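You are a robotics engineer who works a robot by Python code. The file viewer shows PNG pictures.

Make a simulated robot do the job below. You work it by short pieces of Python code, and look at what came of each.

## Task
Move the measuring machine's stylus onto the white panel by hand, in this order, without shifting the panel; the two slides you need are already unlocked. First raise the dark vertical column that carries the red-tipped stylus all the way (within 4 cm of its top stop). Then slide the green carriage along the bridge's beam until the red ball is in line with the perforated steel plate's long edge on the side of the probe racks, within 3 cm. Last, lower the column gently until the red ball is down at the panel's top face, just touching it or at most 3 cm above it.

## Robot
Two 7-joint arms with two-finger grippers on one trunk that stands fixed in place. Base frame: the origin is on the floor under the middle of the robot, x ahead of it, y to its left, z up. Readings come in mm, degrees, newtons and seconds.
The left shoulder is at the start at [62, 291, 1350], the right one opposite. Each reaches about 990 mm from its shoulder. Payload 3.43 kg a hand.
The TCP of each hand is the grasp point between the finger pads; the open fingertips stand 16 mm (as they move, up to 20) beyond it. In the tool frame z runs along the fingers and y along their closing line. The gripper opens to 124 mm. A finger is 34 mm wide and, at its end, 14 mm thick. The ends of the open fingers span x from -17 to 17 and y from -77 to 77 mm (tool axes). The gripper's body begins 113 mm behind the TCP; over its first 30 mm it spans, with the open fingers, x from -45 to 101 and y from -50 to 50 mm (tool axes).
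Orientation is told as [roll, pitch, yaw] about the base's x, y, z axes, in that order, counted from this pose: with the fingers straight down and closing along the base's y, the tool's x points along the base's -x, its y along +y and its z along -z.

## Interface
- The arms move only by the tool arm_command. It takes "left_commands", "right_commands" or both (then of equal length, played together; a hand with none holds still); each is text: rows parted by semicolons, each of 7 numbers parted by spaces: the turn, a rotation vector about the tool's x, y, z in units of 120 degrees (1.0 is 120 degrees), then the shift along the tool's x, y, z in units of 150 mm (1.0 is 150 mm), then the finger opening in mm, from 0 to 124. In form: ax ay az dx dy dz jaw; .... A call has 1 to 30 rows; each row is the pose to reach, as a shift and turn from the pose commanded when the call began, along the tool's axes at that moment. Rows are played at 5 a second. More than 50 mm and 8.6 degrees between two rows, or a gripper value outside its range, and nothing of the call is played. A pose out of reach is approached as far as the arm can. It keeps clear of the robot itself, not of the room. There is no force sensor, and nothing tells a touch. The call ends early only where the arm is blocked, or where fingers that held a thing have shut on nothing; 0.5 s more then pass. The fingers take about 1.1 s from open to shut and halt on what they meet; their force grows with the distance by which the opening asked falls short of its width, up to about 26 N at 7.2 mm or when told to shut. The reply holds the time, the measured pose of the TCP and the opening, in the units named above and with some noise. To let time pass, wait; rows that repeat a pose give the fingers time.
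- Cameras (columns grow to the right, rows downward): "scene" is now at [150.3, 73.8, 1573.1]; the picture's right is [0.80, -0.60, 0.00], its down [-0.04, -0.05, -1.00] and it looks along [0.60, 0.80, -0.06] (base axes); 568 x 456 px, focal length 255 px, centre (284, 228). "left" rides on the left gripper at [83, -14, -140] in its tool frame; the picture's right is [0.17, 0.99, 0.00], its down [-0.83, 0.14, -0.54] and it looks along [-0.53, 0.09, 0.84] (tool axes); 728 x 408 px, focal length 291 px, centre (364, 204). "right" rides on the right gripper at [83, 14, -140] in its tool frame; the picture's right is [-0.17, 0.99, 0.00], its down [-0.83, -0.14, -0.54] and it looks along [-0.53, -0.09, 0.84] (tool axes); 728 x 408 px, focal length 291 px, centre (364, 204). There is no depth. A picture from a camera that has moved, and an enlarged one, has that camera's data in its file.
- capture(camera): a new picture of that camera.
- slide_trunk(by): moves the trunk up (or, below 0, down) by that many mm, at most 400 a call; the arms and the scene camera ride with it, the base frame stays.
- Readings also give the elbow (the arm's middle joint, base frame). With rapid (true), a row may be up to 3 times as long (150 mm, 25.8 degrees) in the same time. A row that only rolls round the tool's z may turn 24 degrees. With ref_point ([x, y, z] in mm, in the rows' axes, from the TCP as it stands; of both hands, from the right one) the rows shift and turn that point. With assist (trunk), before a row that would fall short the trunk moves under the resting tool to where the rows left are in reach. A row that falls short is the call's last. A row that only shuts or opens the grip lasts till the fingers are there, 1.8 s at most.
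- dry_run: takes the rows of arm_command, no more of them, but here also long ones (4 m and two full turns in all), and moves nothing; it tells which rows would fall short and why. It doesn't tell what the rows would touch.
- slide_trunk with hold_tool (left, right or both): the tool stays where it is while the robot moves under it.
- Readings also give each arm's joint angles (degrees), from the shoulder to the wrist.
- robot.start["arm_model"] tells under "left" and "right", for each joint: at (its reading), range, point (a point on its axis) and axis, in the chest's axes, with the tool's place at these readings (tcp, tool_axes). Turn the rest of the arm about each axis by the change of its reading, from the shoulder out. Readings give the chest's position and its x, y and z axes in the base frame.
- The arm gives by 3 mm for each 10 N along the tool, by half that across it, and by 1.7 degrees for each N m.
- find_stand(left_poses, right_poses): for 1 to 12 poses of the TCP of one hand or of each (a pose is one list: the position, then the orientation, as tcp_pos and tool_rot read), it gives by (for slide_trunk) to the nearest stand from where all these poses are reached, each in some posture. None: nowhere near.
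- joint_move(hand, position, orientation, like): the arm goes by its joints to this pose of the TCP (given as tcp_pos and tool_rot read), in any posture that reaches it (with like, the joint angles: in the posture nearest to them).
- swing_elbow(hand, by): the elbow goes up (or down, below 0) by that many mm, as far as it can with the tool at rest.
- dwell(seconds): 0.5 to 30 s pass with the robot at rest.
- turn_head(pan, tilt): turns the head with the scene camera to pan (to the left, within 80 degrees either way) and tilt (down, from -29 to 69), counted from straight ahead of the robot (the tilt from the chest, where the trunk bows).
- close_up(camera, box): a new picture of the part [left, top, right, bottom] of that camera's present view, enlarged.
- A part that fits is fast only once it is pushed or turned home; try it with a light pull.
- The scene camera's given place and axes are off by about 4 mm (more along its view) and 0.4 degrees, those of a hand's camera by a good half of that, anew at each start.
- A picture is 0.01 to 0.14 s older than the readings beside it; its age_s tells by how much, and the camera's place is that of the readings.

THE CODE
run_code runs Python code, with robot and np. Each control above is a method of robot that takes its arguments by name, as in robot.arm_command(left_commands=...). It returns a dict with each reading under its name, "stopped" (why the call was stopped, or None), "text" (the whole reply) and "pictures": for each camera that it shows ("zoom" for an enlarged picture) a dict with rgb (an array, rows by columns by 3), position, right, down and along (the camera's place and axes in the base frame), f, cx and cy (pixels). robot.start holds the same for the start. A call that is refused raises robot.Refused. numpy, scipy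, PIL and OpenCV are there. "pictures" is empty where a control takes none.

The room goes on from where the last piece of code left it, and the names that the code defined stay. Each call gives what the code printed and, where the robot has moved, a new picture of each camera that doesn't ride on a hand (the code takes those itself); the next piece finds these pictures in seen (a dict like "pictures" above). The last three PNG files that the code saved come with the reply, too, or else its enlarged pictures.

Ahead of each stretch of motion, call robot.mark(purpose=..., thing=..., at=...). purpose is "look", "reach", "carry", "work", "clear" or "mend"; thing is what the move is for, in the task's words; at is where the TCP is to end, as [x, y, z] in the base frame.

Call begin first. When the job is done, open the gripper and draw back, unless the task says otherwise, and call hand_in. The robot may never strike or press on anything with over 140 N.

Request:
begin()

```text
The code runs in /workdir/runs/start0.
t: 0.0
left_tcp_pos: [68.0, 616.5, 1274.4]
left_tool_rot: [-0.1, 0.0, 0.0]
left_finger_gap: 124.1
left_joint angles: [163.9, 13.5, 57.1, 129.8, 61.2, 44.7, 99.4]
left_elbow: [277.7, 407.2, 1649.5]
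right_tcp_pos: [438.8, -291.5, 1323.8]
right_tool_rot: [0.1, 0.0, 0.0]
right_finger_gap: 123.7
right_joint angles: [0.2, 146.7, 49.1, 114.6, -72.2, 49.3, 158.7]
right_elbow: [209.7, -482.9, 1650.6]
trunk travel left (down, up): [-501.0, 90.0]
chest position: [43.4, 0.3, 1357.3]
chest axes: [[0.9233, 0.0, -0.3841], [0.0, 1.0, 0.0], [0.3841, 0.0, 0.9233]]
head pan, tilt: [53.0, 3.4]
at 0 s; pictures: scene
```

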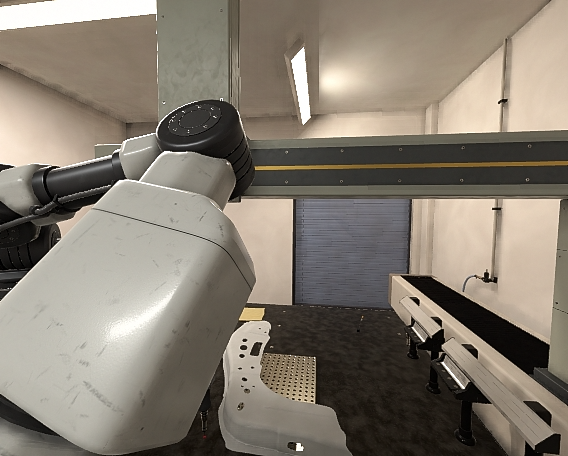

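```python
from PIL import Image
import json
print(robot.start.keys())
print(robot.start['text'])
print(robot.start['arm_model'])
def save(p,name,scale=1):
    im=Image.fromarray(p['rgb'])
    if scale!=1: im=im.resize((int(im.width*scale),int(im.height*scale)),Image.LANCZOS)
    im.save(name)
pics={}
for c in ['scene','left','right']:
    r=robot.capture(camera=c)
    p=r['pictures'][c]; pics[c+'0']=p
    print(c,{k:v for k,v in p.items() if k!='rgb'})
    save(p,c+'0.png',2)
```

```text
dict_keys(['stopped', 'text', 't', 'left_tcp_pos', 'left_tool_rot', 'left_finger_gap', 'left_joint angles', 'left_elbow', 'right_tcp_pos', 'right_tool_rot', 'right_finger_gap', 'right_joint angles', 'right_elbow', 'trunk travel left (down, up)', 'chest position', 'chest axes', 'head pan, tilt', 'pictures', 'arm_model'])
t: 0.0
left_tcp_pos: [68.0, 616.5, 1274.4]
left_tool_rot: [-0.1, 0.0, 0.0]
left_finger_gap: 124.1
left_joint angles: [163.9, 13.5, 57.1, 129.8, 61.2, 44.7, 99.4]
left_elbow: [277.7, 407.2, 1649.5]
right_tcp_pos: [438.8, -291.5, 1323.8]
right_tool_rot: [0.1, 0.0, 0.0]
right_finger_gap: 123.7
right_joint angles: [0.2, 146.7, 49.1, 114.6, -72.2, 49.3, 158.7]
right_elbow: [209.7, -482.9, 1650.6]
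trunk travel left (down, up): [-501.0, 90.0]
chest position: [43.4, 0.3, 1357.3]
chest axes: [[0.9233, 0.0, -0.3841], [0.0, 1.0, 0.0], [0.3841, 0.0, 0.9233]]
head pan, tilt: [53.0, 3.4]
{'left': {'at': [163.94, 13.46, 57.07, 129.84, 61.16, 44.67, 99.41], 'range': [[-66.0, 170.0], [-23.0, 147.0], [-147.0, 147.0], [2.0, 144.0], [-84.0, 84.0], [-115.0, 115.0], [-172.0, 172.0]], 'point': [[20.0, 216.0, 0.0], [20.0, 291.0, 0.0], [51.1, 317.8, 107.9], [105.0, 406.7, 358.4], [-69.3, 560.6, 208.2], [-38.8, 616.3, 159.1], [-17.7, 616.3, 108.3]], 'axis': [[0.0, -1.0, 0.0], [-0.961, 0.0, 0.2766], [-0.269, -0.2327, -0.9346], [-0.7716, -0.5287, 0.3537], [0.1627, -0.7016, -0.6937], [-0.9109, 0.1634, -0.3789], [-0.3841, -0.0001, 0.9233]], 'slides': [False, False, False, False, False, False, False], 'tcp': [55.3, 616.3, -67.1], 'tool_axes': [[-0.9233, 0.0, -0.3841], [0.0, 1.0, 0.0], [0.3841, 0.0001, -0.9233]]}, 'right': {'at': [0.17, 146.68, 49.11, 114.58, -72.21, 49.32, 158.71], 'range': [[-66.0, 170.0], [-23.0, 147.0], [-147.0, 147.0], [2.0, 144.0], [-84.0, 84.0], [-115.0, 115.0], [-172.0, 172.0]], 'point': [[20.0, -216.1, 0.0], [20.0, -291.0, 0.0], [19.7, -354.4, 96.5], [40.0, -482.1, 334.9], [212.3, -268.9, 373.7], [284.7, -291.0, 347.1], [305.9, -291.0, 296.4]], 'axis': [[0.0, -1.0, 0.0], [-1.0, 0.0, -0.003], [-0.0025, -0.5493, 0.8356], [-0.7571, 0.5469, 0.3573], [0.2695, -0.2367, 0.9335], [0.3353, 0.9317, 0.1395], [0.384, 0.0, -0.9233]], 'slides': [False, False, False, False, False, False, False], 'tcp': [378.8, -291.0, 120.9], 'tool_axes': [[-0.9233, 0.0001, -0.384], [0.0001, 1.0, 0.0001], [0.384, 0.0, -0.9233]]}}
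scene {'position': array([ 150.3,   73.8, 1573.1]), 'right': array([ 0.7983, -0.6022,  0.    ]), 'down': array([-0.0354, -0.0469, -0.9983]), 'along': array([ 0.6012,  0.7969, -0.0587]), 'f': 254.9, 'cx': 284.0, 'cy': 228.0, 'age_s': 0.043}
left {'position': array([ -14.9,  603.1, 1414.8]), 'right': array([-1.657e-01,  9.862e-01, -5.000e-04]), 'down': array([0.83  , 0.1397, 0.54  ]), 'along': array([ 0.5326,  0.089 , -0.8417]), 'f': 291.2, 'cx': 364.0, 'cy': 204.0, 'age_s': 0.041}
right {'position': array([ 358.8, -277.3, 1462.4]), 'right': array([ 0.1654,  0.9863, -0.0017]), 'down': array([ 0.8306, -0.1383,  0.5395]), 'along': array([ 0.5319, -0.0907, -0.842 ]), 'f': 291.2, 'cx': 364.0, 'cy': 204.0, 'age_s': 0.032}
at 0 s; pictures: scene0.png, left0.png, right0.png
```

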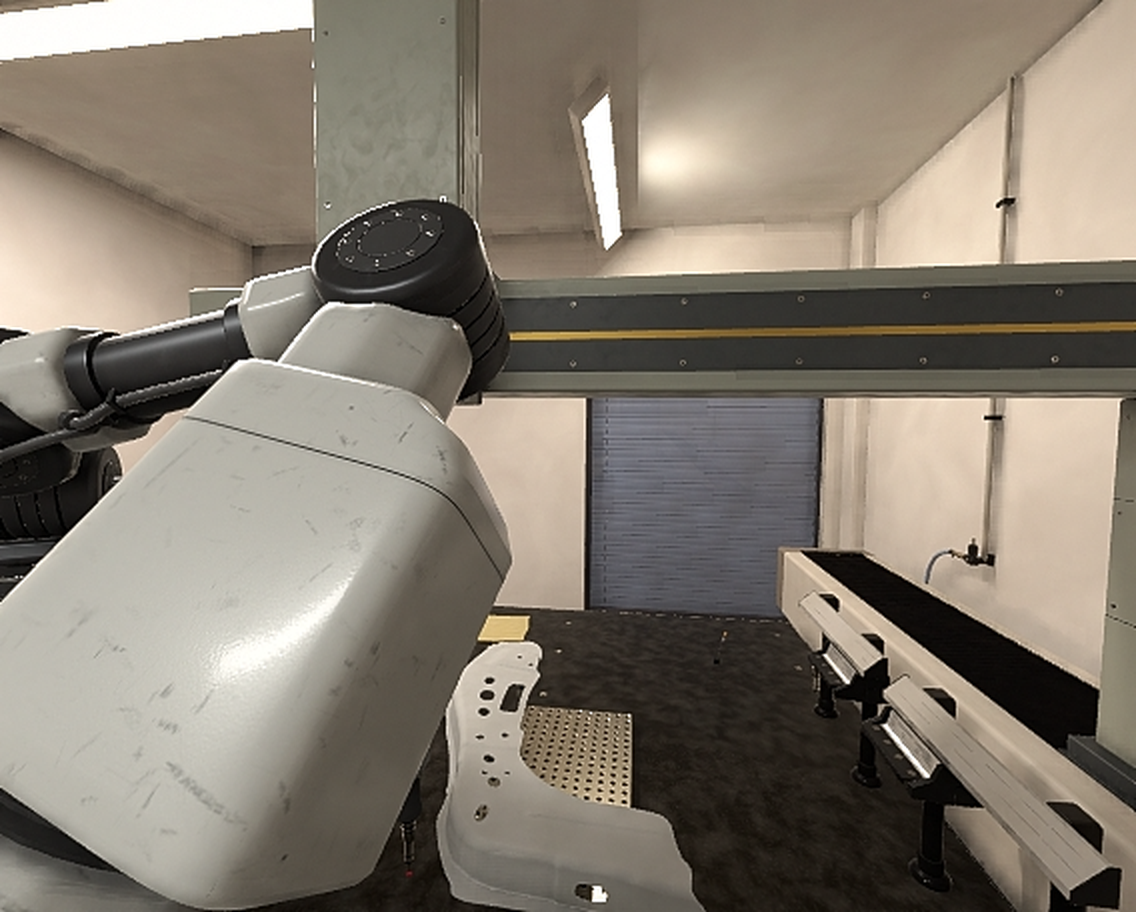

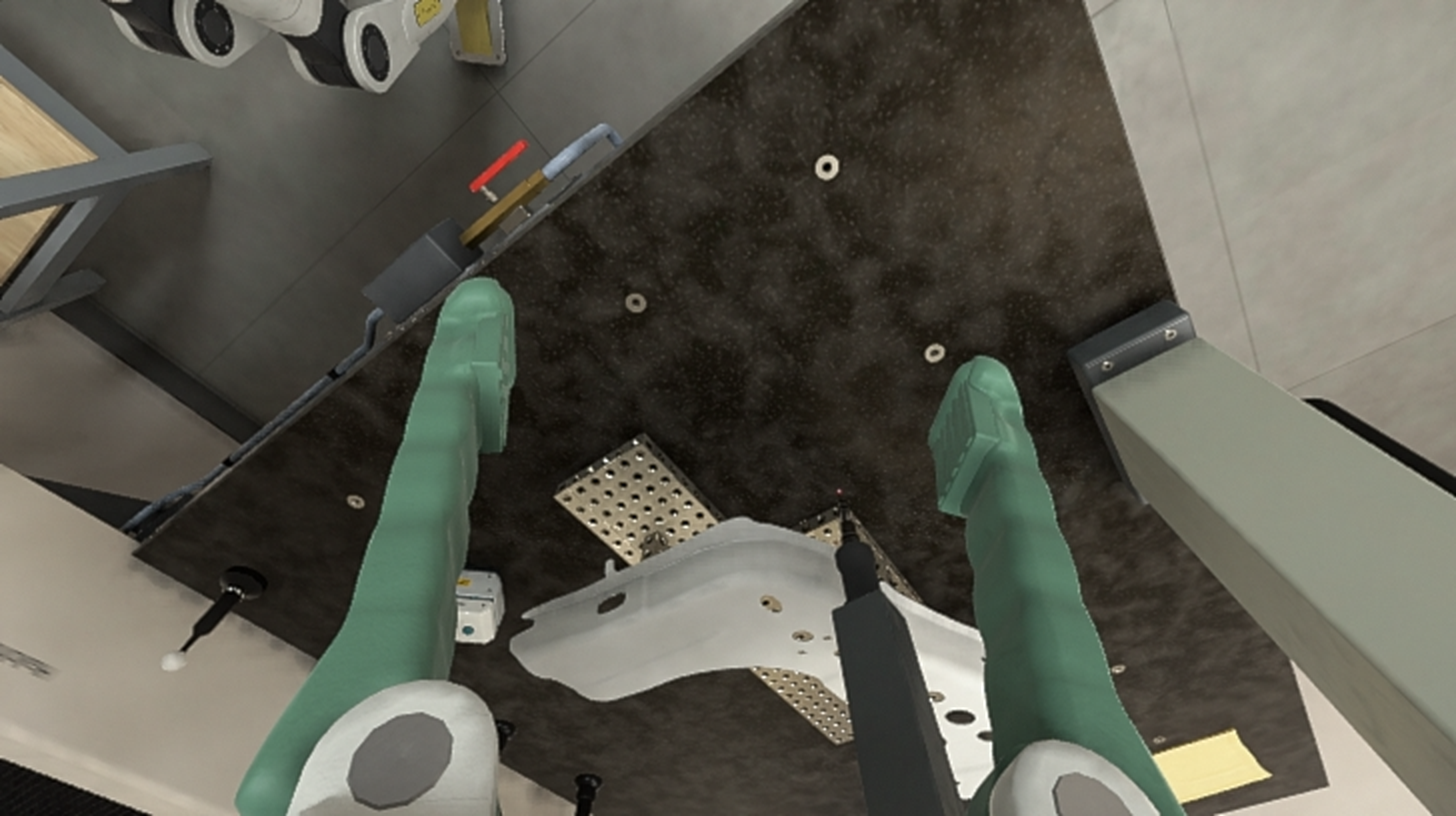

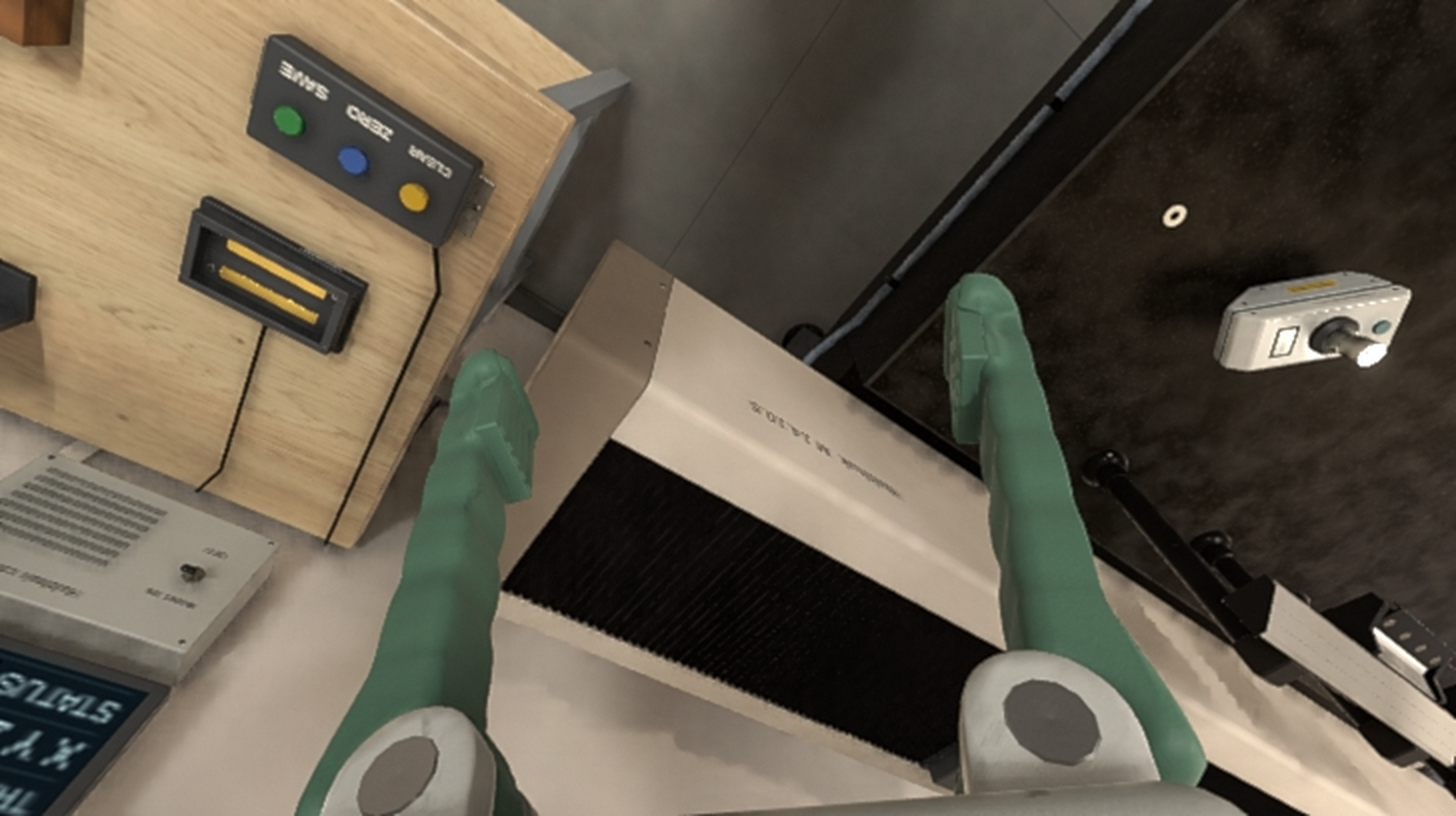

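```python
def ray(p,u,v):
    d=np.array(p['along'])+np.array(p['right'])*(u-p['cx'])/p['f']+np.array(p['down'])*(v-p['cy'])/p['f']
    return np.array(p['position'],float),d/np.linalg.norm(d)
def tri(*rs):
    A=np.zeros((3,3));b=np.zeros(3)
    for o,d in rs:
        M=np.eye(3)-np.outer(d,d);A+=M;b+=M@o
    x=np.linalg.solve(A,b)
    return x,[float(np.linalg.norm(np.cross(x-o,d))) for o,d in rs]
def atz(p,u,v,z):
    o,d=ray(p,u,v);return o+d*(z-o[2])/d[2]
def proj(p,X):
    d=np.array(X,float)-p['position'];z=d@p['along']
    return np.array([p['cx']+p['f']*(d@p['right'])/z,p['cy']+p['f']*(d@p['down'])/z])
np.set_printoptions(precision=1,suppress=True)
print(tri(ray(pics['scene0'],204.5,437),ray(pics['left0'],419.5,245.5)))
def zoom(c,box,name):
    r=robot.close_up(camera=c,box=box)
    p=r['pictures']['zoom'];pics[name]=p;save(p,name+'.png');print(name,p['rgb'].shape,p['f'],p['cx'],p['cy']);return p
zoom('scene',[170,300,370,456],'z1')
zoom('left',[260,200,520,408],'z2')
zoom('scene',[100,0,330,230],'z3')
```

```text
(array([399.8, 801.7, 900.1]), [1.7641455460214772, 1.7641455460213427])
z1 (456, 568, 3) 724.1 323.8 -191.5
z2 (408, 728, 3) 571.3 313.0 7.8
z3 (456, 568, 3) 505.5 420.8 452.0
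at 0 s; pictures: z1.png, z2.png, z3.png
```

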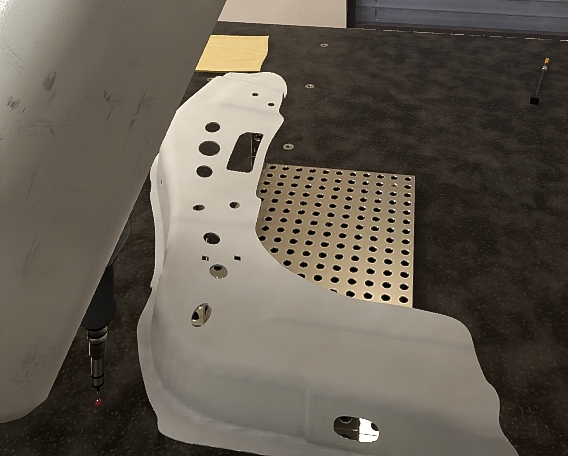

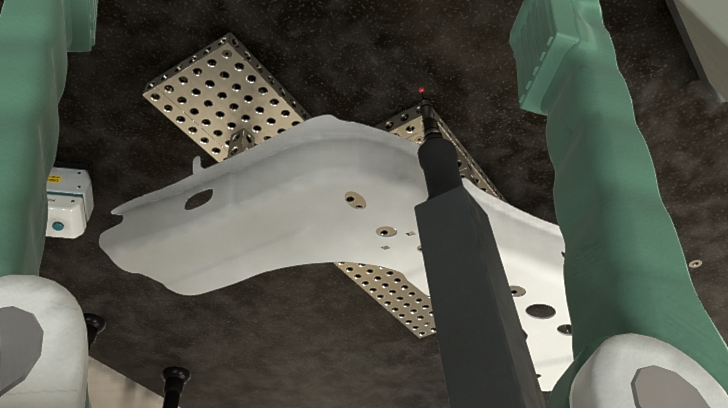

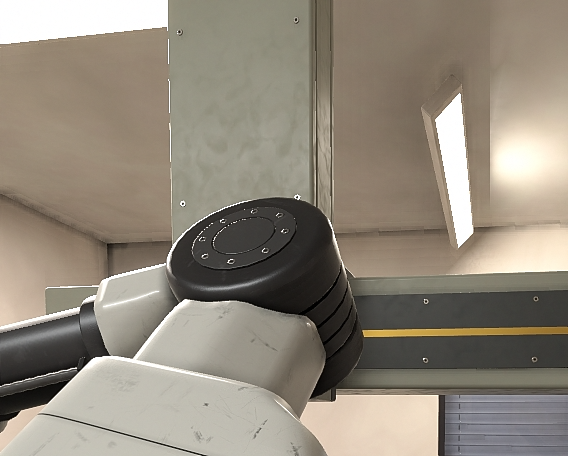

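```python
print('ball',tri(ray(pics['z1'],98,402),ray(pics['z2'],421.5,90)))
print('plate far right',tri(ray(pics['z1'],415,176),ray(pics['z2'],418,338)))
zoom('left',[390,230,510,330],'z4')
zoom('left',[265,205,385,285],'z5')
zoom('scene',[175,380,255,450],'z6')
```

```text
ball (array([399.7, 800.9, 901.4]), [2.0443194380446297, 2.044319438044681])
plate far right (array([1037.2,  978.3,  843.6]), [3.4117295357098896, 3.4117295357099753])
z4 (408, 728, 3) 1188.2 13.1 -106.1
z5 (408, 728, 3) 1485.3 562.9 -5.1
z6 (456, 568, 3) 1660.8 733.5 -990.2
at 0 s; pictures: z4.png, z5.png, z6.png
```

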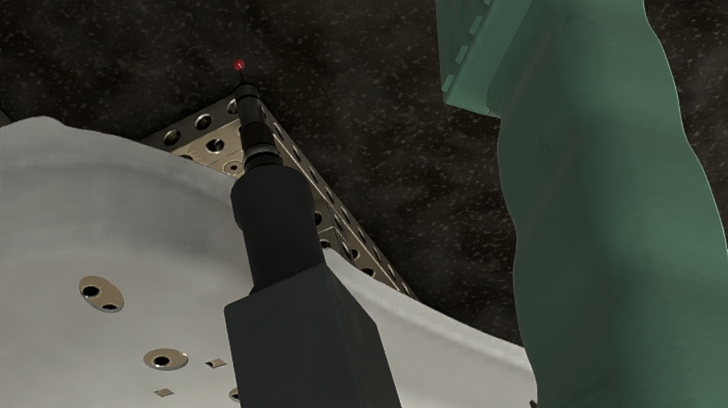

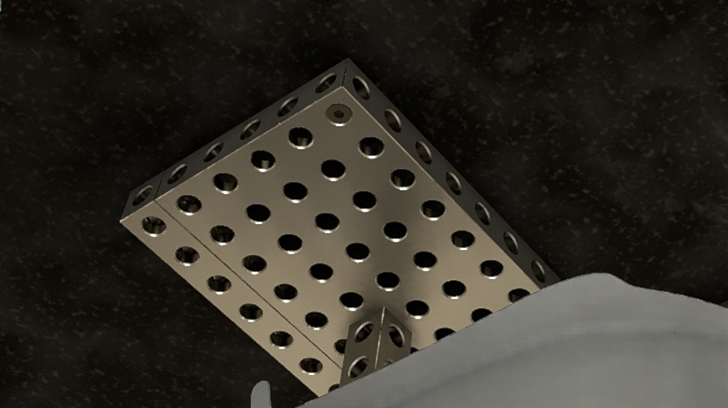

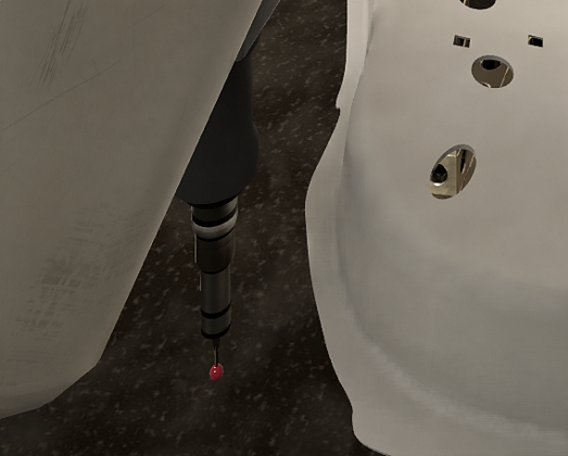

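```python
ball,e=tri(ray(pics['z6'],216,371.5),ray(pics['z4'],239,65));print('ball',ball,e)
for z in [820,843,860]:
    a=atz(pics['z5'],121,220,z);b=atz(pics['z5'],343,86,z);c=atz(pics['z2'],418,338,z)
    d=atz(pics['z1'],415,176,z);f=atz(pics['z1'],413,306,z);g=atz(pics['z1'],265,163,z)
    ang=lambda v:round(float(np.degrees(np.arctan2(v[1],v[0]))),2)
    print(z,a,b,c,d,f,g,ang(c-a),ang(a-b),ang(d-f),ang(d-g))
# table edges
s=pics['scene0'];l=pics['left0'];r_=pics['right0']
print('front edge',ang(atz(l,135/2,553/2,820)-atz(l,810/2,2/2,820)), atz(l,135/2,553/2,820),atz(l,810/2,2/2,820))
print('left edge',ang(atz(l,1328/2,785/2,820)-atz(l,1085/2,2/2,820)))
print('beam',ang(atz(s,1130/2,262/2,1800)-atz(s,510/2,281/2,1800)))
# holes of the panel
print('hole1',tri(ray(pics['z6'],453,171),ray(pics['z4'],102,294)))
print('hole2',tri(ray(pics['z6'],492,71),ray(pics['z4'],166,359)))
print('sq1',tri(ray(pics['z6'],461,41),ray(pics['z4'],216,363)))
print('sq2',tri(ray(pics['z6'],536,41),ray(pics['z4'],163,393)))
print('slot',tri(ray(pics['z1'],356,429),ray(pics['z2'],199,199)))
# column bottom corners: rays near the ball's vertical
for uv in [(224,307),(326,263),(376,324),(271,182),(262,152)]:
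    o,d=ray(pics['z4'],*uv)
    t=((ball[:2]-o[:2])@d[:2])/(d[:2]@d[:2]);print(uv,o+t*d,[o+d*(z-o[2])/d[2] for z in (1040,1060,1080)])
```

```text
ball [400.  801.2 900.9] [2.149838298936954, 2.1498382989372264]
820 [539.2 459.6 820. ] [432.4 567.5 820. ] [1087.7  997.2  820. ] [1061.1 1002.6  820. ] [833.2 772.2 820. ] [ 864.3 1205.8  820. ] 44.43 -45.29 45.31 -45.91
843 [517.7 465.2 843. ] [415.1 568.8 843. ] [1045.  982.  843.] [1033.3  974.2  843. ] [812.4 750.9 843. ] [ 842.5 1171.2  843. ] 44.43 -45.29 45.31 -45.91
860 [501.9 469.3 860. ] [402.3 569.9 860. ] [1013.5  970.7  860. ] [1012.8  953.2  860. ] [797.  735.1 860. ] [ 826.4 1145.6  860. ] 44.43 -45.29 45.31 -45.91
front edge -45.24 [ 749.2 -137.8  820. ] [-48.8 666.8 820. ]
left edge 44.87
beam -43.11
hole1 (array([487.9, 734.6, 997.7]), [1.8558669196056752, 1.855866919605525])
hole2 (array([533. , 779.9, 999.6]), [1.9005999975562904, 1.9005999975564338])
sq1 (array([ 530.3,  807.5, 1000.7]), [1.9067885265301847, 1.9067885265298183])
sq2 (array([ 560.9,  784.7, 1000.8]), [2.1340141467178597, 2.1340141467180738])
slot (array([555.5, 560.9, 965.5]), [2.048755990726689, 2.0487559907266646])
(224, 307) [ 411.7  771.5 1062.4] [array([ 438.8,  782.2, 1040. ]), array([ 414.6,  772.7, 1060. ]), array([ 390.4,  763.1, 1080. ])]
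(326, 263) [ 391.9  816.7 1047.6] [array([ 400.3,  821.1, 1040. ]), array([ 378.2,  809.5, 1060. ]), array([ 356. ,  797.8, 1080. ])]
(376, 324) [ 384.8  828.2 1084.6] [array([ 438.8,  858.7, 1040. ]), array([ 414.6,  845. , 1060. ]), array([ 390.4,  831.4, 1080. ])]
(271, 182) [399.1 803.  993.1] [array([ 353. ,  780.7, 1040. ]), array([ 333.4,  771.3, 1060. ]), array([ 313.8,  761.8, 1080. ])]
(262, 152) [399.5 802.3 972.1] [array([ 335.9,  771.7, 1040. ]), array([ 317.2,  762.7, 1060. ]), array([ 298.5,  753.7, 1080. ])]
at 0 s; pictures: none, as the robot has not moved
```

```python
from scipy.spatial.transform import Rotation as Ro, Slerp
from scipy.optimize import least_squares
U=np.array([1,-1,0])/2**.5;V=np.array([1,1,0])/2**.5;Z=np.array([0,0,1.])
def M(u,v,z):return u*U+v*V+z*Z
def m(X):return np.array([np.dot(X,U),np.dot(X,V),X[2]])
R0=np.diag([-1.,1,-1])
def rpy2R(a):return Ro.from_euler('xyz',a,degrees=True).as_matrix()@R0
def R2rpy(R):return Ro.from_matrix(R@R0.T).as_euler('xyz',degrees=True)
am=robot.start['arm_model']['left']
st=robot.start
def fk(q,s=None,pts=False):
    s=s or st
    Rm=np.eye(3);t=np.zeros(3);P=[]
    for i in range(7):
        p=np.array(am['point'][i]);a=np.array(am['axis'][i]);a=a/np.linalg.norm(a)
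        P.append(Rm@p+t)
        Ri=Ro.from_rotvec(a*np.radians(q[i]-am['at'][i])).as_matrix()
        t=t+Rm@(p-Ri@p);Rm=Rm@Ri
    C=np.array(s['chest axes']).T;c=np.array(s['chest position'])
    pos=C@(Rm@np.array(am['tcp'])+t)+c;R=C@Rm@np.array(am['tool_axes']).T
    if pts:return pos,R,[C@p+c for p in P]
    return pos,R
q0=np.array(st['left_joint angles']);print(fk(q0,pts=True))
lo,hi=np.array(am['range']).T
def ik(pos,R,qi,w=0.02):
    def f(q):
        p,Rr=fk(q);return np.r_[p-pos,300*Ro.from_matrix(Rr@R.T).as_rotvec(),w*(q-qi)]
    r=least_squares(f,np.clip(qi,lo+1,hi-1),bounds=(lo,hi));return r.x,np.linalg.norm(r.fun[:6])
def Rtool(pitch,up=True):
    z=V*np.cos(np.radians(pitch))-Z*np.sin(np.radians(pitch));y=U if up else -U
    return np.c_[np.cross(y,z),y,z]
rng=np.random.default_rng(0)
for up in (True,False):
    R=Rtool(0,up);print('up',up,R2rpy(R))
    for k in range(14):
        q,e=ik(M(-284,849,1105),R,rng.uniform(lo,hi))
        if e<2:print(q,'elbow',m(fk(q,pts=True)[2][3]))
print('now',m(st['left_tcp_pos']),m(st['left_elbow']),m(ball))
# bridge leg
for uv in [(1095,388),(1195,337),(1140,487)]:
    print(m(atz(l,uv[0]/2,uv[1]/2,880)))
```

```text
(array([  68.7,  616.6, 1274. ]), array([[-1.,  0., -0.],
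       [ 0.,  1., -0.],
       [ 0., -0., -1.]]), [array([  61.9,  216.3, 1349.6]), array([  61.9,  291.3, 1349.6]), array([ 132.1,  318.2, 1437.2]), array([ 278.2,  407.3, 1647.7]), array([  59.5,  561.2, 1576.1]), array([  68.9,  616.9, 1519. ]), array([  68.8,  616.8, 1464. ])])
solution.py:74: UserWarning: Gimbal lock detected. Setting third angle to zero since it is not possible to uniquely determine all angles.
up True [135.  90.   0.]
[ 101.1   95.7 -145.   110.8   84.   -45.  -115.7] elbow [-451.7  504.2 1327.7]
[  32.8    0.2   78.5  115.   -37.7  -27.8 -172. ] elbow [-132.9  325.6  972.2]
[  32.8    0.2   78.5  115.   -37.7  -27.8 -172. ] elbow [-132.9  325.5  972.2]
[ 66.7   2.3 112.7 112.  -73.9 -40.2 172. ] elbow [ -11.6  463.9 1065.9]
[   5.7   13.2   52.5  116.    -5.6  -23.7 -156.3] elbow [-304.5  267.   991.1]
[   1.5   16.6   48.7  116.    -0.   -23.6 -153.5] elbow [-334.2  265.6 1004.3]
[   8.9   11.    55.5  115.9   -9.7  -23.8 -158.3] elbow [-282.4  269.7  983.2]
[ 165.3  147.  -145.5  115.6   23.6  -25.2 -141.9] elbow [-440.1  289.8 1084.6]
[ 100.4   95.7 -144.4  110.8   84.   -45.  -115.7] elbow [-451.6  504.4 1328.1]
[ -11.4   29.2   37.2  115.7   18.6  -24.6 -144.3] elbow [-420.9  280.7 1064.7]
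[ 100.2   95.7 -144.2  110.8   84.   -45.  -115.6] elbow [-451.6  504.5 1328.2]
[ -37.8  115.2   -8.2  110.8  -84.  -107.7   64.2] elbow [-300.6  606.5 1400.7]
up False [ 45. -90.   0.]
[ 121.1   28.4  130.5  115.    37.7 -100.2 -172. ] elbow [ -76.   625.  1377.5]
[ 101.8   21.   116.6  110.8   84.  -107.7  168.7] elbow [ -38.2  606.6 1270. ]
[-10.4  28.2  38.  115.8  17.2 -24.4  35. ] elbow [-415.2  278.5 1059.4]
[ 103.5   96.  -147.   110.9   83.6  -44.8   64.1] elbow [-453.1  502.6 1326.6]
[  2.8  15.5  49.8 116.   -1.7 -23.6  25.6] elbow [-325.3  265.7 1000. ]
[ 55.6  -0.6 101.2 113.2 -61.7 -35.2  -3.1] elbow [ -37.   413.4 1023.1]
[ 123.2   29.5  132.3  115.3   31.2  -99.7 -168.8] elbow [ -83.2  625.7 1387.9]
[ 26.7   1.9  72.5 115.3 -31.  -26.4  11.2] elbow [-166.9  306.7  967.8]
[ -9.1  26.8  39.1 115.8  15.3 -24.2  34. ] elbow [-407.   275.8 1052.2]
now [-387.8  484.  1274.4] [ -91.6  484.3 1649.5] [-283.7  849.4  900.9]
[-571.4  901.6  880. ]
[-672.   899.6  880. ]
[-573.6 1071.9  880. ]
at 0 s; pictures: none, as the robot has not moved
```

```python
def rows_from(poses,p0,Rr,jaw):
    out=[]
    for i,(p,R) in enumerate(poses):
        rv=np.degrees(Ro.from_matrix(Rr.T@R).as_rotvec())/120;d=Rr.T@(np.array(p)-p0)/150
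        j=jaw[i] if hasattr(jaw,'__len__') else jaw
        out.append(' '.join('%.5f'%x for x in np.r_[rv,d])+' %.1f'%j)
    return '; '.join(out)
p0=np.array(st['left_tcp_pos']);Rs=rpy2R(st['left_tool_rot'])
for up in (True,False):
  for pitch in (5,25):
    R=Rtool(pitch,up)
    poses=[(M(-284,740,1120),R),(M(-284,849,1105),R),(M(-284,849,1500),R),(M(38,849,1500),R),(M(38,849,1200),R)]
    try:
        r=robot.dry_run(left_commands=rows_from(poses,p0,Rs,124));print(up,pitch,r['text'])
    except Exception as e:print(up,pitch,e)
for up,qi in ((True,[1.5,16.6,48.7,116,0,-23.6,-153.5]),(False,[2.8,15.5,49.8,116,-1.7,-23.6,25.6])):
    q1,e=ik(M(-284,740,1130),Rtool(10,up),np.array(qi,float));print(up,q1,e)
    for t in np.linspace(0,1,11):
        p,R,P=fk(q0+(q1-q0)*t,pts=True);print(round(t,1),m(p),'wrist',m(P[5]),'elbow',m(P[3]))
```

```text
True 5 left hand would fall short: row 1, 2, 3, 4, 5 (row 1: joint 4 at its end (1 is at the shoulder); short by 249.0 mm and 116.0 degrees; another posture of the arm reaches the last pose; with assist the robot looks for a place from which the rows are in reach)
True 25 left hand would fall short: row 1, 2, 3, 4, 5 (row 1: joint 4 at its end (1 is at the shoulder); short by 223.0 mm and 100.0 degrees; another posture of the arm reaches the last pose; with assist the robot looks for a place from which the rows are in reach)
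False 5 left hand would fall short: row 1, 2, 3, 4, 5 (row 1: joint 1, 4, 5 at its end (1 is at the shoulder); short by 161.0 mm and 49.0 degrees; another posture of the arm reaches the last pose; with assist the robot looks for a place from which the rows are in reach)
False 25 left hand would fall short: row 1, 3, 4, 5 (row 1: joint 1, 5 at its end (1 is at the shoulder); short by 20.0 mm and 5.0 degrees; another posture of the arm reaches the last pose; with assist the robot looks for a place from which the rows are in reach)
True [ -15.2   13.8   54.7  137.6   -8.   -40.6 -137.7] 0.008232499336229191
0.0 [-387.4  484.6 1274. ] wrist [-387.5  484.9 1519. ] elbow [ -91.3  484.7 1647.7]
0.1 [-447.6  474.2 1285.4] wrist [-357.6  511.9 1510.1] elbow [ -34.   542.1 1566.8]
0.2 [-497.7  468.2 1328.9] wrist [-329.2  535.9 1493.4] elbow [   2.9  579.1 1464.9]
0.3 [-523.5  479.  1395.4] wrist [-302.9  556.3 1469.1] elbow [  15.8  592.3 1351.9]
0.4 [-516.   514.2 1466. ] wrist [-279.7  572.1 1437.5] elbow [   3.7  580.3 1238.8]
0.5 [-475.3  573.1 1516.9] wrist [-260.7  582.4 1399. ] elbow [ -32.5  544.2 1136.3]
0.6 [-411.1  646.1 1526.6] wrist [-247.7  585.4 1354.5] elbow [ -89.2  487.7 1054.5]
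0.7 [-341.1  716.6 1483.4] wrist [-242.4  579.5 1305.9] elbow [-160.9  416.2 1001.3]
0.8 [-285.8  765.2 1389.6] wrist [-246.2  563.4 1256.4] elbow [-240.7  336.5  981.7]
0.9 [-263.4  775.7 1262.5] wrist [-260.2  536.4 1210.3] elbow [-320.9  256.5  997.7]
1.0 [-284.  740. 1130.] wrist [-284.   498.7 1172.6] elbow [-393.7  183.8 1047.7]
False [-13.8  12.9  55.7 137.5  -9.9 -40.6  42.2] 0.008427619679537425
0.0 [-387.4  484.6 1274. ] wrist [-387.5  484.9 1519. ] elbow [ -91.3  484.7 1647.7]
0.1 [-447.6  474.4 1285.5] wrist [-357.6  511.9 1510.2] elbow [ -33.9  541.5 1567.5]
0.2 [-497.7  468.6 1328.9] wrist [-329.1  536.  1493.5] elbow [   3.5  578.2 1466.6]
0.3 [-523.4  479.5 1395.4] wrist [-302.8  556.4 1469.1] elbow [  17.4  591.5 1354.3]
0.4 [-516.   514.7 1465.9] wrist [-279.5  572.3 1437.5] elbow [   6.4  579.8 1241.6]
0.5 [-475.3  573.5 1516.6] wrist [-260.6  582.5 1398.9] elbow [ -28.4  544.4 1139.1]
0.6 [-411.2  646.4 1526.2] wrist [-247.6  585.5 1354.3] elbow [ -83.7  488.5 1056.6]
0.7 [-341.2  716.7 1483. ] wrist [-242.3  579.6 1305.7] elbow [-154.1  417.5 1002. ]
0.8 [-285.9  765.2 1389.4] wrist [-246.2  563.4 1256.3] elbow [-233.   337.9  980.5]
0.9 [-263.4  775.7 1262.4] wrist [-260.2  536.4 1210.2] elbow [-312.8  257.5  994.2]
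1.0 [-284.  740. 1130.] wrist [-284.   498.7 1172.5] elbow [-385.8  183.9 1041.8]
at 0 s; pictures: scene
```

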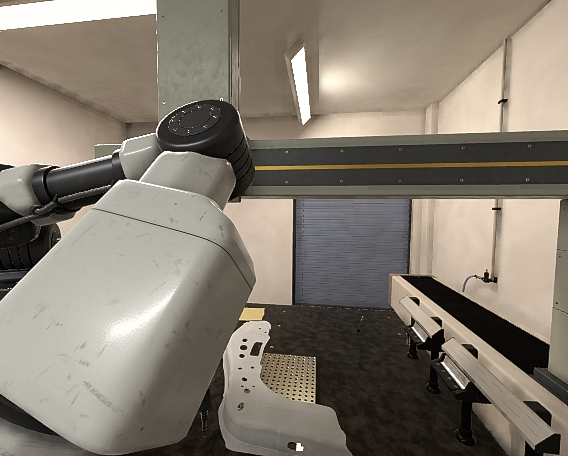

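```python
def ik_fix(pos,R,qi,j,val):
    def f(q):
        p,Rr=fk(q);return np.r_[p-pos,300*Ro.from_matrix(Rr@R.T).as_rotvec(),5*(q[j]-val)]
    r=least_squares(f,qi);return r.x,np.linalg.norm(r.fun)
for pitch in (0,20):
  for P in [(-284,849,1105),(-284,849,1300),(-284,849,1500),(-120,849,1500),(38,849,1500),(38,849,1210)]:
    print(pitch,P)
    for q2 in (10,25,45):
        q,e=ik_fix(M(*P),Rtool(pitch),np.array([20,q2,45,116,0,-23.6,-153.5]),1,q2)
        print('   ',q,round(e,1),'OK' if np.all((q>lo)&(q<hi)) else 'LIM',m(fk(q,pts=True)[2][3]))
```

```text
0 (-284, 849, 1105)
    [  10.3   10.    56.8  115.9  -11.6  -24.  -159.2] 0.0 OK [-272.4  271.4  980.2]
    [  -7.4   25.    40.6  115.9   12.7  -24.  -147.2] 0.0 OK [-395.9  272.7 1043.1]
    [ -24.2   45.    27.   114.9   38.6  -28.  -134.6] 0.0 OK [-482.9  328.3 1149.5]
0 (-284, 849, 1300)
    [  75.3   11.5   93.4  126.8  -81.3  -62.2 -163.3] 17.0 OK [ -30.8  533.6 1123.3]
    [  32.3   25.    72.5  128.   -53.7  -52.8 -135.1] 0.0 OK [-249.8  431.3 1020.3]
    [ -18.8   45.    63.9  128.9   -9.7  -48.3 -116.4] 0.0 OK [-479.2  346.3 1151.4]
0 (-284, 849, 1500)
    [ 125.8   12.5   85.2  123.1  -84.2 -101.3 -191.1] 16.9 LIM [  10.3  584.  1436.4]
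    [  85.3   25.    50.5  124.2    8.5  -94.5 -222.7] 0.0 LIM [ -73.9  599.7 1212.7]
    [ 102.8   45.    43.7  113.9 -166.2  -70.9  -49.5] 0.0 LIM [-184.2  634.6 1328.9]
0 (-120, 849, 1500)
    [  98.9   10.    56.1  123.1 -103.2 -100.8 -129.4] 0.0 LIM [  32.2  575.6 1278.5]
    [  78.3   25.    38.8  125.8  -59.9  -93.8 -139.5] 0.0 OK [ -81.4  586.2 1178.5]
    [  60.9   45.    19.1  127.2    5.4  -91.4 -166.6] 0.0 OK [-226.9  580.3 1160.9]
0 (38, 849, 1500)
    [  92.3   10.    26.   110.4 -112.8 -116.8  -87.9] 0.0 LIM [  37.6  563.5 1246.3]
    [  86.5   25.    11.   113.3  -89.8 -107.8  -89.5] 0.0 LIM [ -51.4  598.2 1225.8]
    [  82.    45.    -8.6  117.3  -45.6  -99.8 -105.6] 0.0 OK [-173.   618.8 1236.9]
0 (38, 849, 1210)
    [  40.3   10.    -0.6  117.3   56.6  -37.1 -209.3] 0.0 LIM [-106.2  399.7  998.3]
    [  41.9   25.   -15.7  116.    72.4  -42.5 -203.2] 0.0 LIM [-168.7  461.9 1027.1]
    [  55.6   45.   -47.3  113.2   98.4  -53.4 -196.8] 0.0 LIM [-218.6  554.4 1119.2]
20 (-284, 849, 1105)
    [  37.5   10.    79.1  119.2  -57.3  -58.7 -152.8] 0.0 OK [-159.5  390.8  990.2]
    [   5.4   25.    59.   120.5  -33.5  -50.7 -130.1] 0.0 OK [-353.9  323.2 1022.6]
    [ -25.4   45.    50.   121.    -9.6  -47.2 -109.6] 0.0 OK [-490.9  330.4 1163.7]
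20 (-284, 849, 1300)
    [  90.7   11.    83.7  126.6  -46.8  -99.1 -202.8] 7.3 LIM [   8.3  568.6 1214.4]
    [  70.7   27.4   78.3  120.1 -120.5  -77.  -107.7] 49.4 LIM [-132.3  569.9 1135.9]
    [  66.8   45.    59.8  118.7 -150.2  -63.6  -54.7] 0.0 LIM [-235.7  588.7 1180. ]
20 (-284, 849, 1500)
    [ 153.    12.8   90.5  105.2 -124.7 -145.7 -169.4] 17.9 LIM [ -46.2  530.4 1588. ]
    [ 110.4   25.    57.2  111.9  -60.6 -120.2 -176.9] 0.0 LIM [ -55.6  620.8 1354.4]
    [  81.6   45.    35.4  114.7   10.3 -114.7 -203.4] 0.0 LIM [-197.3  617.9 1238.9]
20 (-120, 849, 1500)
    [ 106.1   10.    48.6  113.4  -78.4 -124.2 -147.8] 0.0 LIM [  38.8  578.7 1328.6]
    [  90.6   25.    30.4  116.6  -38.9 -116.7 -159.3] 0.0 LIM [ -56.   606.6 1247.4]
    [  80.5   45.    10.3  117.5    9.2 -114.8 -176.3] 0.0 LIM [-185.   617.4 1233.9]
20 (38, 849, 1500)
    [  97.8   10.    23.9  103.9  -76.  -124.4 -118.8] 0.0 LIM [  44.4  568.8 1281.7]
    [  91.2   25.     6.1  107.8  -41.3 -116.5 -131.9] 0.0 LIM [ -42.4  603.8 1252.8]
    [  93.4   45.   -22.9  109.2   12.7 -114.1 -155.6] 0.0 OK [-153.8  630.3 1285.1]
20 (38, 849, 1210)
    [  58.9   10.    -2.3  115.2   95.   -56.4 -249.3] 0.0 LIM [ -31.4  473.1 1063.2]
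    [  56.7   25.    14.1  115.5  -92.2 -103.2  -69.8] 0.0 LIM [-127.   524.8 1081. ]
    [ 50.1  45.   -4.2 119.3 -45.7 -95.6 -87.6] 0.0 OK [-244.   550.3 1121.5]
at 0 s; pictures: none, as the robot has not moved
```

```python
AP=np.array(am['point']);AA=np.array(am['axis']);AA/=np.linalg.norm(AA,axis=1)[:,None]
AK=[np.array([[0,-a[2],a[1]],[a[2],0,-a[0]],[-a[1],a[0],0]]) for a in AA];AK2=[k@k for k in AK]
AT=np.array(am['at']);TA=np.array(am['tool_axes']).T;TP=np.array(am['tcp']);I3=np.eye(3)
def fkj(q,s=None):
    s=s or st
    Rm=np.array(s['chest axes']).T;t=np.array(s['chest position'],float);P=[];A=[]
    for i,th in enumerate(np.radians(q-AT)):
        P.append(Rm@AP[i]+t);A.append(Rm@AA[i])
        Ri=I3+np.sin(th)*AK[i]+(1-np.cos(th))*AK2[i]
        t=t+Rm@(AP[i]-Ri@AP[i]);Rm=Rm@Ri
    p=Rm@TP+t;P=np.array(P);A=np.array(A)
    return p,Rm@TA,P,np.vstack([np.cross(A,p-P).T/300,A.T])
def ikn(pos,R,q,s=None,n=40):
    q=np.array(q,float)
    for k in range(n):
        p,Rr,P,J=fkj(q,s);e=np.r_[(pos-p)/300,Ro.from_matrix(R@Rr.T).as_rotvec()]
        if np.linalg.norm(e)<1e-3:return q,True
        dq=J.T@np.linalg.solve(J@J.T+1e-3*np.eye(6),e);dq*=min(1,.5/np.abs(dq).max());q=np.clip(q+np.degrees(dq),lo,hi)
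    return q,False
def swivel(q,s=None):
    P=fkj(q,s)[2];a=P[5]-P[1];a/=np.linalg.norm(a);d=-Z+a*a[2];d/=np.linalg.norm(d);l_=np.cross(a,d);e=P[3]-P[1]
    return np.degrees(np.arctan2(e@l_,e@d))
def scan(P,pitch,n=120,up=True,s=None):
    S={}
    for k in range(n):
        qi=rng.uniform(lo,hi);qi[2]=rng.uniform(-60,120);qi[3]=115;qi[6]=rng.uniform(-172,-40) if up else rng.uniform(-20,140)
        q,ok=ikn(M(*P),Rtool(pitch,up),qi,s)
        if ok and q[2]>-100 and (q[6]<0 or not up):
            sw=swivel(q,s);key=(int(round(sw/20)),q[5]<-90)
            if key not in S or abs(sw-20*key[0])<abs(S[key][0]-20*key[0]):S[key]=(sw,q)
    print(pitch,P)
    for key in sorted(S):
        sw,q=S[key];print('   sw %4.0f'%sw,q,'smin %.2f'%np.linalg.svd(fkj(q,s)[3])[1][-1])
for pitch in (0,):
  for P in [(-284,740,1120),(-284,849,1105),(-284,849,1300),(-284,849,1400),(-284,849,1500),(-120,849,1400),(-120,849,1500),(38,849,1500),(38,849,1400),(38,849,1300),(38,849,1210)]:
    scan(P,pitch)
```

```text
0 (-284, 740, 1120)
   sw  -39 [  53.8   -3.9  115.8  130.9  -84.   -29.9 -162.4] smin 0.31
   sw  -11 [  30.8   -9.5   92.2  131.9  -54.3  -26.5 -159.6] smin 0.32
   sw    0 [  20.3   -8.8   81.6  132.2  -41.5  -25.4 -158. ] smin 0.33
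   sw   20 [   3.4   -3.5   64.7  132.5  -19.8  -24.3 -154.9] smin 0.34
   sw   39 [ -10.9    5.6   50.5  132.6    1.1  -24.  -151.9] smin 0.34
   sw   54 [ -21.2   15.5   40.3  132.5   18.4  -24.3 -149.4] smin 0.33
   sw   74 [ -32.4   30.4   29.3  132.2   40.8  -25.4 -146.3] smin 0.30
   sw  100 [ -44.2   50.5   17.8  131.5   68.1  -27.9 -143. ] smin 0.25
   sw  114 [ -50.2   62.7   11.8  130.9   84.   -29.9 -141.7] smin 0.20
0 (-284, 849, 1105)
   sw -120 [ 108.4   23.2  121.1  112.4   70.6 -104.5   -6.6] smin 0.24
   sw   -4 [  27.6    1.6   73.4  115.3  -32.   -26.6 -169.3] smin 0.36
   sw   20 [   9.9   10.3   56.4  115.9  -11.   -23.9 -159. ] smin 0.37
   sw   39 [  -3.1   20.7   44.4  116.     6.5  -23.7 -150.3] smin 0.36
   sw   62 [ -16.6   35.3   32.9  115.5   26.6  -25.7 -140.4] smin 0.34
   sw   81 [ -27.2   48.9   24.9  114.6   43.2  -29.2 -132.4] smin 0.29
   sw  106 [ -41.8   66.9   18.1  113.    63.8  -36.  -123.2] smin 0.20
   sw  119 [ -53.    76.3   18.6  111.9   74.3  -40.4 -119. ] smin 0.14
0 (-284, 849, 1300)
   sw  -31 [  63.2   18.1   87.4  126.5  -84.   -59.  -145.1] smin 0.14
   sw  -20 [  53.5   19.4   82.2  127.   -74.1  -56.8 -142.3] smin 0.15
   sw    3 [  33.5   24.6   73.   127.9  -54.8  -53.  -135.6] smin 0.17
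   sw   20 [  18.8   30.    67.9  128.4  -41.2  -50.9 -130. ] smin 0.18
   sw   40 [  -0.4   37.9   64.2  128.7  -24.3  -49.1 -122.8] smin 0.18
   sw   59 [ -20.8   45.7   64.1  128.9   -8.2  -48.3 -115.8] smin 0.18
   sw   80 [ -47.    53.2   69.3  128.9    9.2  -48.3 -108.1] smin 0.17
   sw  103 [ 98.  122.1 -97.9 128.7  28.3 -49.4 -99.8] smin 0.16
   sw  117 [ 74.4 121.9 -88.  128.4  40.1 -50.7 -94.7] smin 0.16
   sw  138 [ 42.8 125.3 -76.3 127.8  57.2 -53.4 -87.9] smin 0.16
   sw  165 [  9.3 133.3 -69.9 126.7  80.1 -58.1 -80.3] smin 0.15
0 (-284, 849, 1400)
   sw -158 [170.   19.   96.8 126.9  75.7 -57.  -36.9] smin 0.15
   sw -148 [161.8  18.   92.4 126.5  84.  -59.  -34.6] smin 0.14
   sw   22 [ 28.3  49.   70.6 127.  -74.5 -56.8 -97.8] smin 0.15
   sw   40 [  5.1  54.4  75.6 127.7 -59.  -53.7 -92.5] smin 0.16
   sw   60 [-24.9  58.   86.4 128.3 -42.5 -51.  -86. ] smin 0.16
   sw   80 [-57.4  57.6  99.9 128.7 -26.2 -49.2 -79. ] smin 0.16
   sw  102 [ 88.5 127.7 -68.1 128.9  -7.3 -48.2 -70.7] smin 0.17
   sw  119 [ 68.  133.7 -64.1 128.9   6.4 -48.2 -64.6] smin 0.17
   sw  139 [ 46.2 142.  -64.  128.7  23.5 -49.  -57.2] smin 0.18
0 (-284, 849, 1500)
   sw -142 [165.4   5.7  83.5 121.9  69.2 -47.3 -10.5] smin 0.23
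   sw -125 [151.7   8.   72.2 120.8  84.  -51.8  -6.2] smin 0.21
   sw   40 [ 12.8  72.2  78.5 120.9 -83.4 -51.6 -71.6] smin 0.21
   sw   60 [140.2 109.  -66.3 122.2 -66.2 -46.4 -66.4] smin 0.20
   sw   87 [ 95.6 121.3 -45.2 123.4 -43.8 -41.3 -57.8] smin 0.20
   sw   99 [ 82.5 128.5 -43.4 123.7 -33.4 -39.5 -53.5] smin 0.22
   sw  116 [ 67.  139.2 -45.1 124.1 -18.3 -37.9 -47. ] smin 0.24
0 (-120, 849, 1400)
   sw   20 [ 55.6  39.8  37.2 130.3 -84.  -83.  -90.3] smin 0.04
   sw   40 [  31.2   52.6   26.4  132.1   -0.8  -80.8 -139.7] smin 0.07
   sw   50 [  31.3   63.4    8.4  131.4   51.5  -81.4 -172. ] smin 0.06
   sw  103 [ 24.4 103.7  14.  130.4 -82.5 -69.1  -9.9] smin 0.05
   sw  121 [ 25.5 118.8   0.1 130.9 -69.5 -66.5  -2.8] smin 0.07
0 (-120, 849, 1500)
   sw  -19 [  86.6   18.5   45.6  124.7  -80.1  -96.2 -133.1] smin 0.14
   sw   -2 [  73.7   28.9   35.   126.4  -46.9  -92.7 -144.5] smin 0.16
   sw   20 [  60.6   45.9   18.2  127.3    7.9  -91.4 -167.7] smin 0.17
   sw  100 [ 28.7 110.9  22.  124.6 -82.2 -55.4 -16. ] smin 0.16
   sw  117 [ 34.1 124.5   4.7 125.5 -67.6 -51.8 -11.7] smin 0.17
   sw  143 [ 30.7 145.9 -11.8 126.4 -45.8 -47.5  -3.7] smin 0.20
0 (38, 849, 1500)
   sw   22 [  85.5   28.2    8.   114.   -84.  -106.2  -90.9] smin 0.21
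   sw   39 [  82.3   42.4   -5.7  116.8  -52.4 -100.5 -102.6] smin 0.22
   sw   59 [  89.    60.2  -35.5  118.6    3.   -97.9 -128.4] smin 0.19
   sw   79 [ 125.1   66.   -90.4  116.7   53.8 -100.7 -151.8] smin 0.15
   sw   95 [ -28.4  121.    50.9  114.    84.  -106.2 -162.9] smin 0.17
0 (38, 849, 1400)
   sw   39 [  71.8   39.4   -0.6  119.5  -83.5 -102.3  -71. ] smin 0.18
   sw   61 [ 72.7  57.9 -20.9 122.1 -43.4 -96.9 -85.2] smin 0.16
   sw   81 [ 100.3   72.   -69.4  123.     8.3  -95.4 -107.8] smin 0.13
   sw  100 [ -33.5  114.3   45.9  121.5   55.1  -98.  -127.8] smin 0.13
   sw  116 [ -21.7  127.1   21.3  119.4   84.  -102.4 -137.4] smin 0.16
0 (38, 849, 1300)
   sw   63 [  66.8   52.8  -21.   119.4  -84.  -102.4  -42.8] smin 0.16
   sw   80 [ 79.3  66.2 -47.  121.6 -53.7 -97.8 -52.9] smin 0.13
   sw  102 [-48.7 108.9  60.4 123.1  -1.3 -95.4 -75.5] smin 0.13
   sw  120 [-27.2 123.1  19.4 122.   46.4 -97.1 -96.3] smin 0.17
   sw  141 [ -26.6  140.8    0.6  119.4   84.  -102.4 -109.4] smin 0.18
0 (38, 849, 1210)
   sw   83 [  72.6   58.9  -47.6  114.8  -84.  -105.7  -19.6] smin 0.17
   sw  100 [  99.3   66.7  -86.8  117.5  -53.2 -100.3  -30.8] smin 0.15
   sw  120 [-41.7 119.5  34.1 119.3   0.5 -97.6 -55.3] smin 0.19
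   sw  131 [-35.8 128.5  16.3 118.7  30.1 -98.4 -69.2] smin 0.21
   sw  152 [ -37.7  147.    -4.   115.6   76.3 -103.9  -88.3] smin 0.21
at 0 s; pictures: none, as the robot has not moved
```

```python
zoom('left',[250,275,385,355],'pl1')
zoom('scene',[262,385,357,456],'ps1')
zoom('scene',[205,385,300,456],'ps2')
zoom('left',[310,250,445,340],'pl2')
def enh(p,name,a=90,b=190,scale=2):
    x=p['rgb'].astype(float);x=np.clip((x-a)/(b-a),0,1)*255
    im=Image.fromarray(x.astype(np.uint8));im.resize((im.width*scale,im.height*scale),Image.LANCZOS).save(name)
enh(pics['ps2'],'e3.png',40,200);enh(pics['pl1'],'e1.png',40,220);enh(pics['ps1'],'e2.png',40,180)
```

```text
pl1 (408, 728, 3) 1485.3 601.1 -362.1
ps1 (456, 568, 3) 1524.3 131.5 -907.2
ps2 (456, 568, 3) 1524.3 472.3 -907.2
pl2 (408, 728, 3) 1320.3 302.8 -208.5
at 0 s; pictures: e3.png, e1.png, e2.png
```

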